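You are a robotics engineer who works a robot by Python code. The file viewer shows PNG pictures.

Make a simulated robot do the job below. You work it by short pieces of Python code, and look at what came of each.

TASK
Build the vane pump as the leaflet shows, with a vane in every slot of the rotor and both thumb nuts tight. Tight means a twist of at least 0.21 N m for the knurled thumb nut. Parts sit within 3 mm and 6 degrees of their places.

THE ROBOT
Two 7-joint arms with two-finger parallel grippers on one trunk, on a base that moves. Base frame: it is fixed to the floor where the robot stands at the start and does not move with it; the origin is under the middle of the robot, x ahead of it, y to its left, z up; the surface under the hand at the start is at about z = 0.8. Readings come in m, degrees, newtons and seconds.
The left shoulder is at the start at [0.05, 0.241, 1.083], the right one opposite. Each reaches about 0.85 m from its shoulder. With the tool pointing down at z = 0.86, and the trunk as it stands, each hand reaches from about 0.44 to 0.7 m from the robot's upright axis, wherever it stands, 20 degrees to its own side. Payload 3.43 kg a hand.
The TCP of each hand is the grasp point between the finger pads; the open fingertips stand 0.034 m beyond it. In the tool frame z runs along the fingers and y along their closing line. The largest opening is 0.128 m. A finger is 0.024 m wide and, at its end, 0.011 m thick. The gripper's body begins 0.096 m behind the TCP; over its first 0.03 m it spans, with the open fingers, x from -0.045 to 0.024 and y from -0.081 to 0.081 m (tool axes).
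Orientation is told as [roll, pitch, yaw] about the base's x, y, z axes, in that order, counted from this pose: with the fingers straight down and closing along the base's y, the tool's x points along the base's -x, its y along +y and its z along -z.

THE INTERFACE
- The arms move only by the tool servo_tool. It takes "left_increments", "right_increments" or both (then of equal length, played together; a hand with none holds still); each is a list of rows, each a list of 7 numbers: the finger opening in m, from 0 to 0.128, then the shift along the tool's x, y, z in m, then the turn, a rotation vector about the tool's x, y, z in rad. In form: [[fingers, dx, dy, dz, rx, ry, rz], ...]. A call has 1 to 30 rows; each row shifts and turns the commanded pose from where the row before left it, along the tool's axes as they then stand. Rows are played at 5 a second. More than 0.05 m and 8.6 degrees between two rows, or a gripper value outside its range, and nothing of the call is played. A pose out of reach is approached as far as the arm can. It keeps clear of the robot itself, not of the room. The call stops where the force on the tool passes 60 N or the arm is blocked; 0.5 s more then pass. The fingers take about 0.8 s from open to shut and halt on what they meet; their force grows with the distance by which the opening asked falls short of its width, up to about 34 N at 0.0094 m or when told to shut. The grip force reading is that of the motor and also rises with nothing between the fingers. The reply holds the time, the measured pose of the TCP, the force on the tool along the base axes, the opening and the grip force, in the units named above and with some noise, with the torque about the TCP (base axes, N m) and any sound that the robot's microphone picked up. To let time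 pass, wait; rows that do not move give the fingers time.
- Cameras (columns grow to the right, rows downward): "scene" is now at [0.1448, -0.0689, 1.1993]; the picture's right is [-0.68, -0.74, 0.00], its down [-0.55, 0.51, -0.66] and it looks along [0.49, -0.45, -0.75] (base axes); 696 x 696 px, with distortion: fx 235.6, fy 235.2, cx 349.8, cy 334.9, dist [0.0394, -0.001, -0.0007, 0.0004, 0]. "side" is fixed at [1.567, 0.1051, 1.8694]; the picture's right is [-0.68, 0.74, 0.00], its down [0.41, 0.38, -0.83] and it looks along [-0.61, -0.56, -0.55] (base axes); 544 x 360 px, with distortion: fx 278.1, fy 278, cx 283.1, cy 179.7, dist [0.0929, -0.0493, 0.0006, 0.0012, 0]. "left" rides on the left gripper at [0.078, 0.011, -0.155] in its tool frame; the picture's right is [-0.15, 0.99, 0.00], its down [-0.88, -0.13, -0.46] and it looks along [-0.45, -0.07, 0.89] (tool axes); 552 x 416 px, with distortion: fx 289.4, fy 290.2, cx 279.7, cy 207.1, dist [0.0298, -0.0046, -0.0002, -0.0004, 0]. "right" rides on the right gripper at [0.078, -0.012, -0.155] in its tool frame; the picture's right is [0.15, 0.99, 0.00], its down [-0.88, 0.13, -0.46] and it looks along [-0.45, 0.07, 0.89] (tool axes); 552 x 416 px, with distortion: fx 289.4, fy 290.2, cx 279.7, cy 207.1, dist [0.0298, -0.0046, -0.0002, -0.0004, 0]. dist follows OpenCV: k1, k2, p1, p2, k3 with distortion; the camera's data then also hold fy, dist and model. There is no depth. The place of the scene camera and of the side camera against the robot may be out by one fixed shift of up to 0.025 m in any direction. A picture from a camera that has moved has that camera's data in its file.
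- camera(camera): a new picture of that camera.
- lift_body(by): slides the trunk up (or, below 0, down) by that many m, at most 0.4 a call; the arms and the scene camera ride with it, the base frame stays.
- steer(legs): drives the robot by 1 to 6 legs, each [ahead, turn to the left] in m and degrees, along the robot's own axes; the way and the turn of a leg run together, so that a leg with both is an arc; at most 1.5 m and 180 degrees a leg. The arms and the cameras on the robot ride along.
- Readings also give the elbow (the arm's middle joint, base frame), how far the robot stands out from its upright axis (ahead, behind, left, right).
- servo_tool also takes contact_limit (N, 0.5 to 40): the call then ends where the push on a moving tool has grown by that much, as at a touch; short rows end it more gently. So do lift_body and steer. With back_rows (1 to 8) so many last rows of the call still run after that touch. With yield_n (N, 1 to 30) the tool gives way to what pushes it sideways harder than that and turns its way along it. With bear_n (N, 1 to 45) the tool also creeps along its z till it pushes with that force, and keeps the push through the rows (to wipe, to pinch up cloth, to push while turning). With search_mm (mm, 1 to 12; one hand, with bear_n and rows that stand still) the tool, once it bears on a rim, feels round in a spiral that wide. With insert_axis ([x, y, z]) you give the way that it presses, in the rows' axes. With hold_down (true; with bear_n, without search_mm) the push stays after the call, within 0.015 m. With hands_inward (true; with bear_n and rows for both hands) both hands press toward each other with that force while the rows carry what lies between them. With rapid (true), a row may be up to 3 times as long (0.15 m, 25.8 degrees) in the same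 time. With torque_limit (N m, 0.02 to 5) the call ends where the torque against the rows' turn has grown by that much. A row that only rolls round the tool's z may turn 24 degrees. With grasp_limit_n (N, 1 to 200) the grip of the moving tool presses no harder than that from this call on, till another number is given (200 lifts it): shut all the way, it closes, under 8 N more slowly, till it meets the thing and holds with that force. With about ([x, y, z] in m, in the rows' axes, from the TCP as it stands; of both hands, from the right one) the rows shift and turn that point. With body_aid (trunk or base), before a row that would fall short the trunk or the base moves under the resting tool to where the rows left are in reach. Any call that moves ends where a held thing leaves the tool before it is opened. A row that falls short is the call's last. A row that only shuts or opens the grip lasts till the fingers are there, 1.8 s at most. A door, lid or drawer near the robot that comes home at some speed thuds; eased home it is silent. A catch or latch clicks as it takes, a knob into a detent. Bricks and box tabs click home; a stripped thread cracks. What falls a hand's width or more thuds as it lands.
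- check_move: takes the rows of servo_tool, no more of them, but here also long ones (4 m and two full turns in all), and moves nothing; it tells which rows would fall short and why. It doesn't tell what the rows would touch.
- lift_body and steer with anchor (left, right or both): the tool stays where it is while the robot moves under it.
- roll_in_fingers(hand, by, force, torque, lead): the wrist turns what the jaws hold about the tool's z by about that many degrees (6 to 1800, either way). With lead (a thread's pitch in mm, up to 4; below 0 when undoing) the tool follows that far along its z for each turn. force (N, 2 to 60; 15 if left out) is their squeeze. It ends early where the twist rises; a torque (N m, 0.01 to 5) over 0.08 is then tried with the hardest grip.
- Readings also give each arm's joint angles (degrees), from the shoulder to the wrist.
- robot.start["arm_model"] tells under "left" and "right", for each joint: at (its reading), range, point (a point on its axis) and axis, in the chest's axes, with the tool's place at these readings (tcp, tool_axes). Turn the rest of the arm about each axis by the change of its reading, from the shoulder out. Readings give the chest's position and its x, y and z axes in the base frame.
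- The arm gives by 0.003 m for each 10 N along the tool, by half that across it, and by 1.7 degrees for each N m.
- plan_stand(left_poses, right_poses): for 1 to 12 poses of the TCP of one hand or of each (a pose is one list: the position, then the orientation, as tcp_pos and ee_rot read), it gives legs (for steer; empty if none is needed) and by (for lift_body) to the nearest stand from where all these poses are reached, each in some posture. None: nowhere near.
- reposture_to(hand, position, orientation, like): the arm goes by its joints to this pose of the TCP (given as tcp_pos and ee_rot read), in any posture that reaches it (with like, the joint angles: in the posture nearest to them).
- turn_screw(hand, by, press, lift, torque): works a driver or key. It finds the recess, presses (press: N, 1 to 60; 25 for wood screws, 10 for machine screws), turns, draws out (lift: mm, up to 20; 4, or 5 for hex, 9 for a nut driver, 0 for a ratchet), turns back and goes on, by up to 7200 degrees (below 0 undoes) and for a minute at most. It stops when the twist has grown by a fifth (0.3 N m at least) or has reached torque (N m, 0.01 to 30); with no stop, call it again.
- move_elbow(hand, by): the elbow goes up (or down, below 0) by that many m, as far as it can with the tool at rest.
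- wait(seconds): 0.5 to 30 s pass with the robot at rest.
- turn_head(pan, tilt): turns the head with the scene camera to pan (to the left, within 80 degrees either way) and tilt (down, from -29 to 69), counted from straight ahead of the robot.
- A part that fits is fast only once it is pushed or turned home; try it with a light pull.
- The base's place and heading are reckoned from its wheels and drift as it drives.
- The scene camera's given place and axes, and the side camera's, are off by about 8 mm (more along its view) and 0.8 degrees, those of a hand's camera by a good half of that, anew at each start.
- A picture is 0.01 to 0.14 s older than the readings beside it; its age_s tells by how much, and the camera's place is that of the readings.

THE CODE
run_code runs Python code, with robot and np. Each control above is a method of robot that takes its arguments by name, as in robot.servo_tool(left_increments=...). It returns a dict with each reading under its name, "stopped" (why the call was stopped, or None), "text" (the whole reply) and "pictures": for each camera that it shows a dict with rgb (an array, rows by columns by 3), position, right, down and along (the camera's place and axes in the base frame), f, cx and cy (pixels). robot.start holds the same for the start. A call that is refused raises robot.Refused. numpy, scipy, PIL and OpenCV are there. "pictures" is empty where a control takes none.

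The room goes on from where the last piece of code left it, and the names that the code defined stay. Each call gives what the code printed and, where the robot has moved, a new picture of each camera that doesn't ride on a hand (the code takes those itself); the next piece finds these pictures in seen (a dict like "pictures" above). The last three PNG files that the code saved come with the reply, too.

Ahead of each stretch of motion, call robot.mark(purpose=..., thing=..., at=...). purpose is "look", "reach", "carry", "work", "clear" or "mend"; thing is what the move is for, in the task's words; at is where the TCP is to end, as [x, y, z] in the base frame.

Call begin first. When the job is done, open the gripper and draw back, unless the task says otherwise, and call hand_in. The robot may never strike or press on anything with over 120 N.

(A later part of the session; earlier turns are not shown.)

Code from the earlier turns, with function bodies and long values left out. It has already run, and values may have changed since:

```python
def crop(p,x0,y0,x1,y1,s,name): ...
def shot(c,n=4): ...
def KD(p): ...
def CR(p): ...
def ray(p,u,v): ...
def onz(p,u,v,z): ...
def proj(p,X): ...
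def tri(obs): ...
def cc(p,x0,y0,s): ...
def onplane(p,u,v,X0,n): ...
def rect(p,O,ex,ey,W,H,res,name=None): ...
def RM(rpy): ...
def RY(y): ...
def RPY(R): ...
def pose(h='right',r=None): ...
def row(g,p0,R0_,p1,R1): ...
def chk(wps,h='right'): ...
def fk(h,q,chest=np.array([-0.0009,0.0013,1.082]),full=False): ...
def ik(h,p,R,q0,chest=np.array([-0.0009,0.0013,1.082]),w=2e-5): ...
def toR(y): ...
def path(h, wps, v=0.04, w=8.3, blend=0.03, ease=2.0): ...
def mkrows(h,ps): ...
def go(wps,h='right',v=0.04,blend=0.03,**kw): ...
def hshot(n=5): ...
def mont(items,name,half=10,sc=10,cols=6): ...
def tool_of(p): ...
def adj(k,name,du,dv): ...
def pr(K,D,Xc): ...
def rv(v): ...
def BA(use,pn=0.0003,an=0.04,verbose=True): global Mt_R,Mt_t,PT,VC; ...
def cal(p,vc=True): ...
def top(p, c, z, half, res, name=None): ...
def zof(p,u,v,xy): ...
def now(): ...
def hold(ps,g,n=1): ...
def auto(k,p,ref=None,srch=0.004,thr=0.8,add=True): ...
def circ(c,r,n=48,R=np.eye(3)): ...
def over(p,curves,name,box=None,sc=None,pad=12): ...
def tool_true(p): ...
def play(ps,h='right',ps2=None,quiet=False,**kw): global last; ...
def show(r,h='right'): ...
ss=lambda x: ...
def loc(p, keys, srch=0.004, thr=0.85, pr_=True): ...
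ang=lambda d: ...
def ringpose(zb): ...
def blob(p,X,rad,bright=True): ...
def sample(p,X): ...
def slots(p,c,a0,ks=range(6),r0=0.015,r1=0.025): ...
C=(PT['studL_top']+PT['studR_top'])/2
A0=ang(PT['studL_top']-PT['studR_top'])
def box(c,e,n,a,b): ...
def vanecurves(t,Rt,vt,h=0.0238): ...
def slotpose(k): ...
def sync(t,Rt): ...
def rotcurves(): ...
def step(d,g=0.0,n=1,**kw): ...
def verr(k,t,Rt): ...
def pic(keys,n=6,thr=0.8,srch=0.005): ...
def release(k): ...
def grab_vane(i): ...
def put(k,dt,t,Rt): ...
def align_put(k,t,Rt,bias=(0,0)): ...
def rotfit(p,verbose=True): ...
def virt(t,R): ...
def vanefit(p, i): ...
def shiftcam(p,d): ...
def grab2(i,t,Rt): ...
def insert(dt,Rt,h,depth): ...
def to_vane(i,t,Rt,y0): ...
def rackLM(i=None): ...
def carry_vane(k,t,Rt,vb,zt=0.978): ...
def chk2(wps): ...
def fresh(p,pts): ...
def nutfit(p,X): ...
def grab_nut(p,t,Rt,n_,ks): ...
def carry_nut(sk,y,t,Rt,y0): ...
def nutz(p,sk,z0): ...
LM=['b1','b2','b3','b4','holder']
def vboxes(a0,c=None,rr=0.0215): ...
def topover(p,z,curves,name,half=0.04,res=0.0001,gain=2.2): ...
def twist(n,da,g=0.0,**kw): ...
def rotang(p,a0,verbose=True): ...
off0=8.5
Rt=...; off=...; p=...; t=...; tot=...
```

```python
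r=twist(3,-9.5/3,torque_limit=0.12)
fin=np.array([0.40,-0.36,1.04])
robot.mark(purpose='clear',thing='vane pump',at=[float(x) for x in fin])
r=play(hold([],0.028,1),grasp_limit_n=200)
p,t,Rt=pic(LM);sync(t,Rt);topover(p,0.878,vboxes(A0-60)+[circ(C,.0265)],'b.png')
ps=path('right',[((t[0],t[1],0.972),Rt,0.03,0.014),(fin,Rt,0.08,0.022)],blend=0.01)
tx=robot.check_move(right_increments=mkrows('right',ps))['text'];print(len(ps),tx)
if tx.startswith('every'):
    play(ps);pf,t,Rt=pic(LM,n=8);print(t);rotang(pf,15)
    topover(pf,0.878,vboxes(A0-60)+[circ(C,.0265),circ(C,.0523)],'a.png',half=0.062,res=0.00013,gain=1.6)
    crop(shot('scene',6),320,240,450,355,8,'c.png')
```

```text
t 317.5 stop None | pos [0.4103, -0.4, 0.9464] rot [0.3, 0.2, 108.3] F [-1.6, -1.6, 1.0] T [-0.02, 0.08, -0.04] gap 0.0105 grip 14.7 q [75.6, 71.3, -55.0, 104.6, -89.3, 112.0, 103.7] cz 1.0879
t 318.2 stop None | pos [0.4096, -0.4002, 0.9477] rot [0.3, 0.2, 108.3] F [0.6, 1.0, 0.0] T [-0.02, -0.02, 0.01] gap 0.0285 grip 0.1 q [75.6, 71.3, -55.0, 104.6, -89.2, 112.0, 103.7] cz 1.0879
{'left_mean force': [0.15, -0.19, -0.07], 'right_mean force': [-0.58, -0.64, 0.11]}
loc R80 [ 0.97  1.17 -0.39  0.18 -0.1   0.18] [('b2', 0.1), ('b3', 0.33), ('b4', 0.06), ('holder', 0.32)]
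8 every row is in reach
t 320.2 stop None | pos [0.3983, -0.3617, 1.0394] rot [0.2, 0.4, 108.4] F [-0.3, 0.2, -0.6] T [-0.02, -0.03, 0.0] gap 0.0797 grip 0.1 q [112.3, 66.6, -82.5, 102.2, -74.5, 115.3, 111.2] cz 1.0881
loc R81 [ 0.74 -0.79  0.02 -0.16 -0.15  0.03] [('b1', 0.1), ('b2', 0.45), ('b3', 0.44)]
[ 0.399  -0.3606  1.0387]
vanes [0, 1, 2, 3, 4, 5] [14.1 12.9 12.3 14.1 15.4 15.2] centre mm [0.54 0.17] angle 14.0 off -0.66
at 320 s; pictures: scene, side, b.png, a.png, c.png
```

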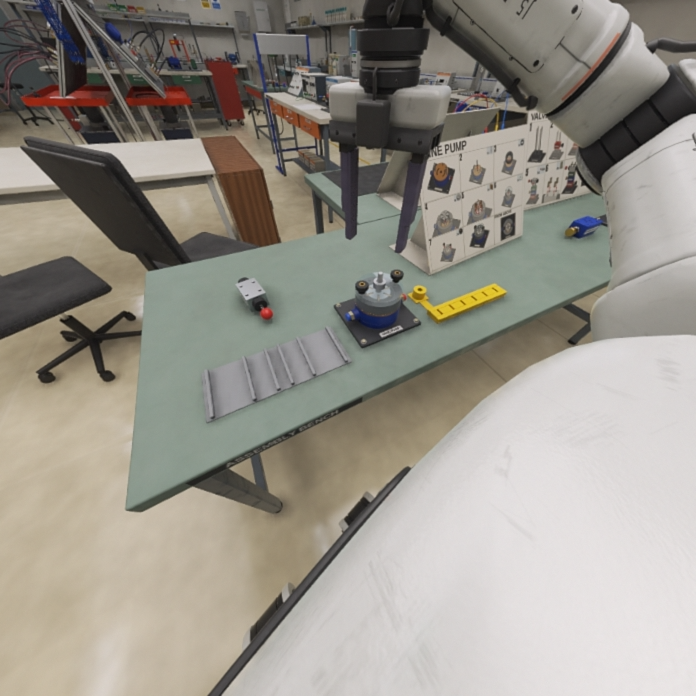

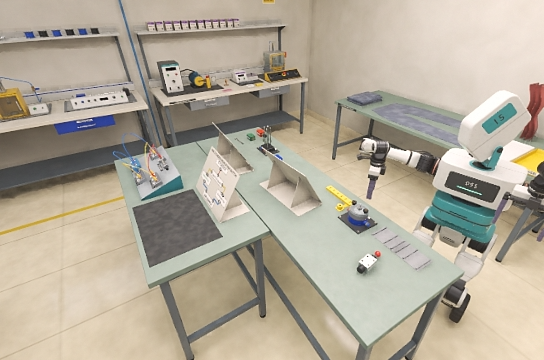

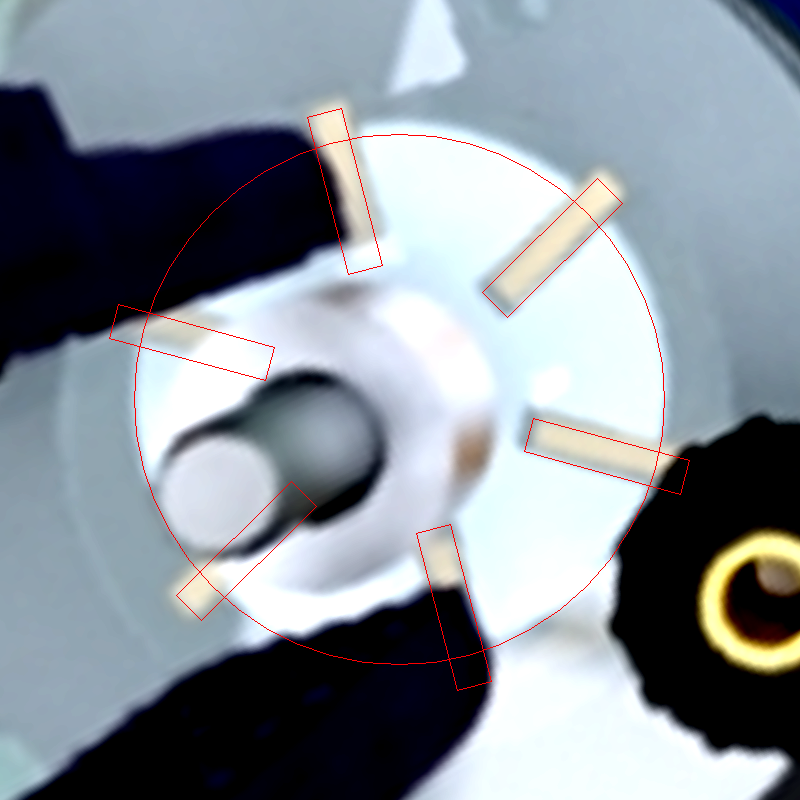

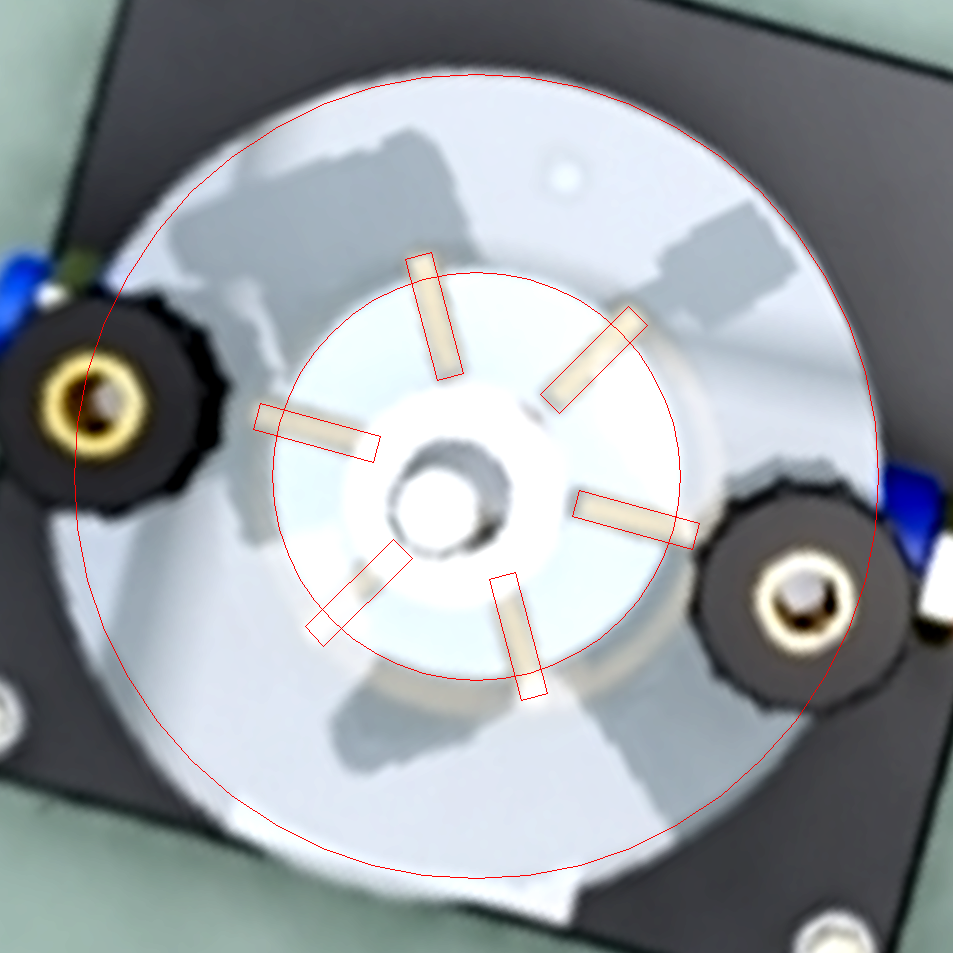

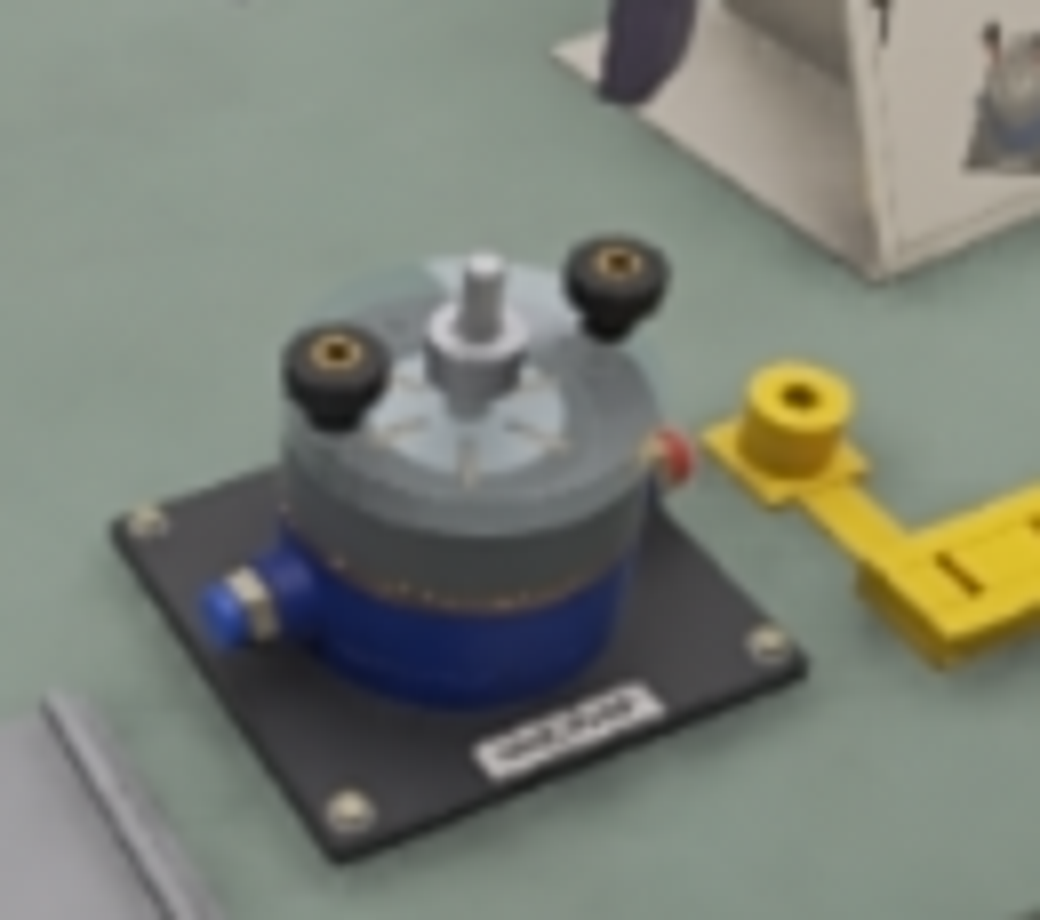

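Request:
hand_in()

```text
Handed in.
```

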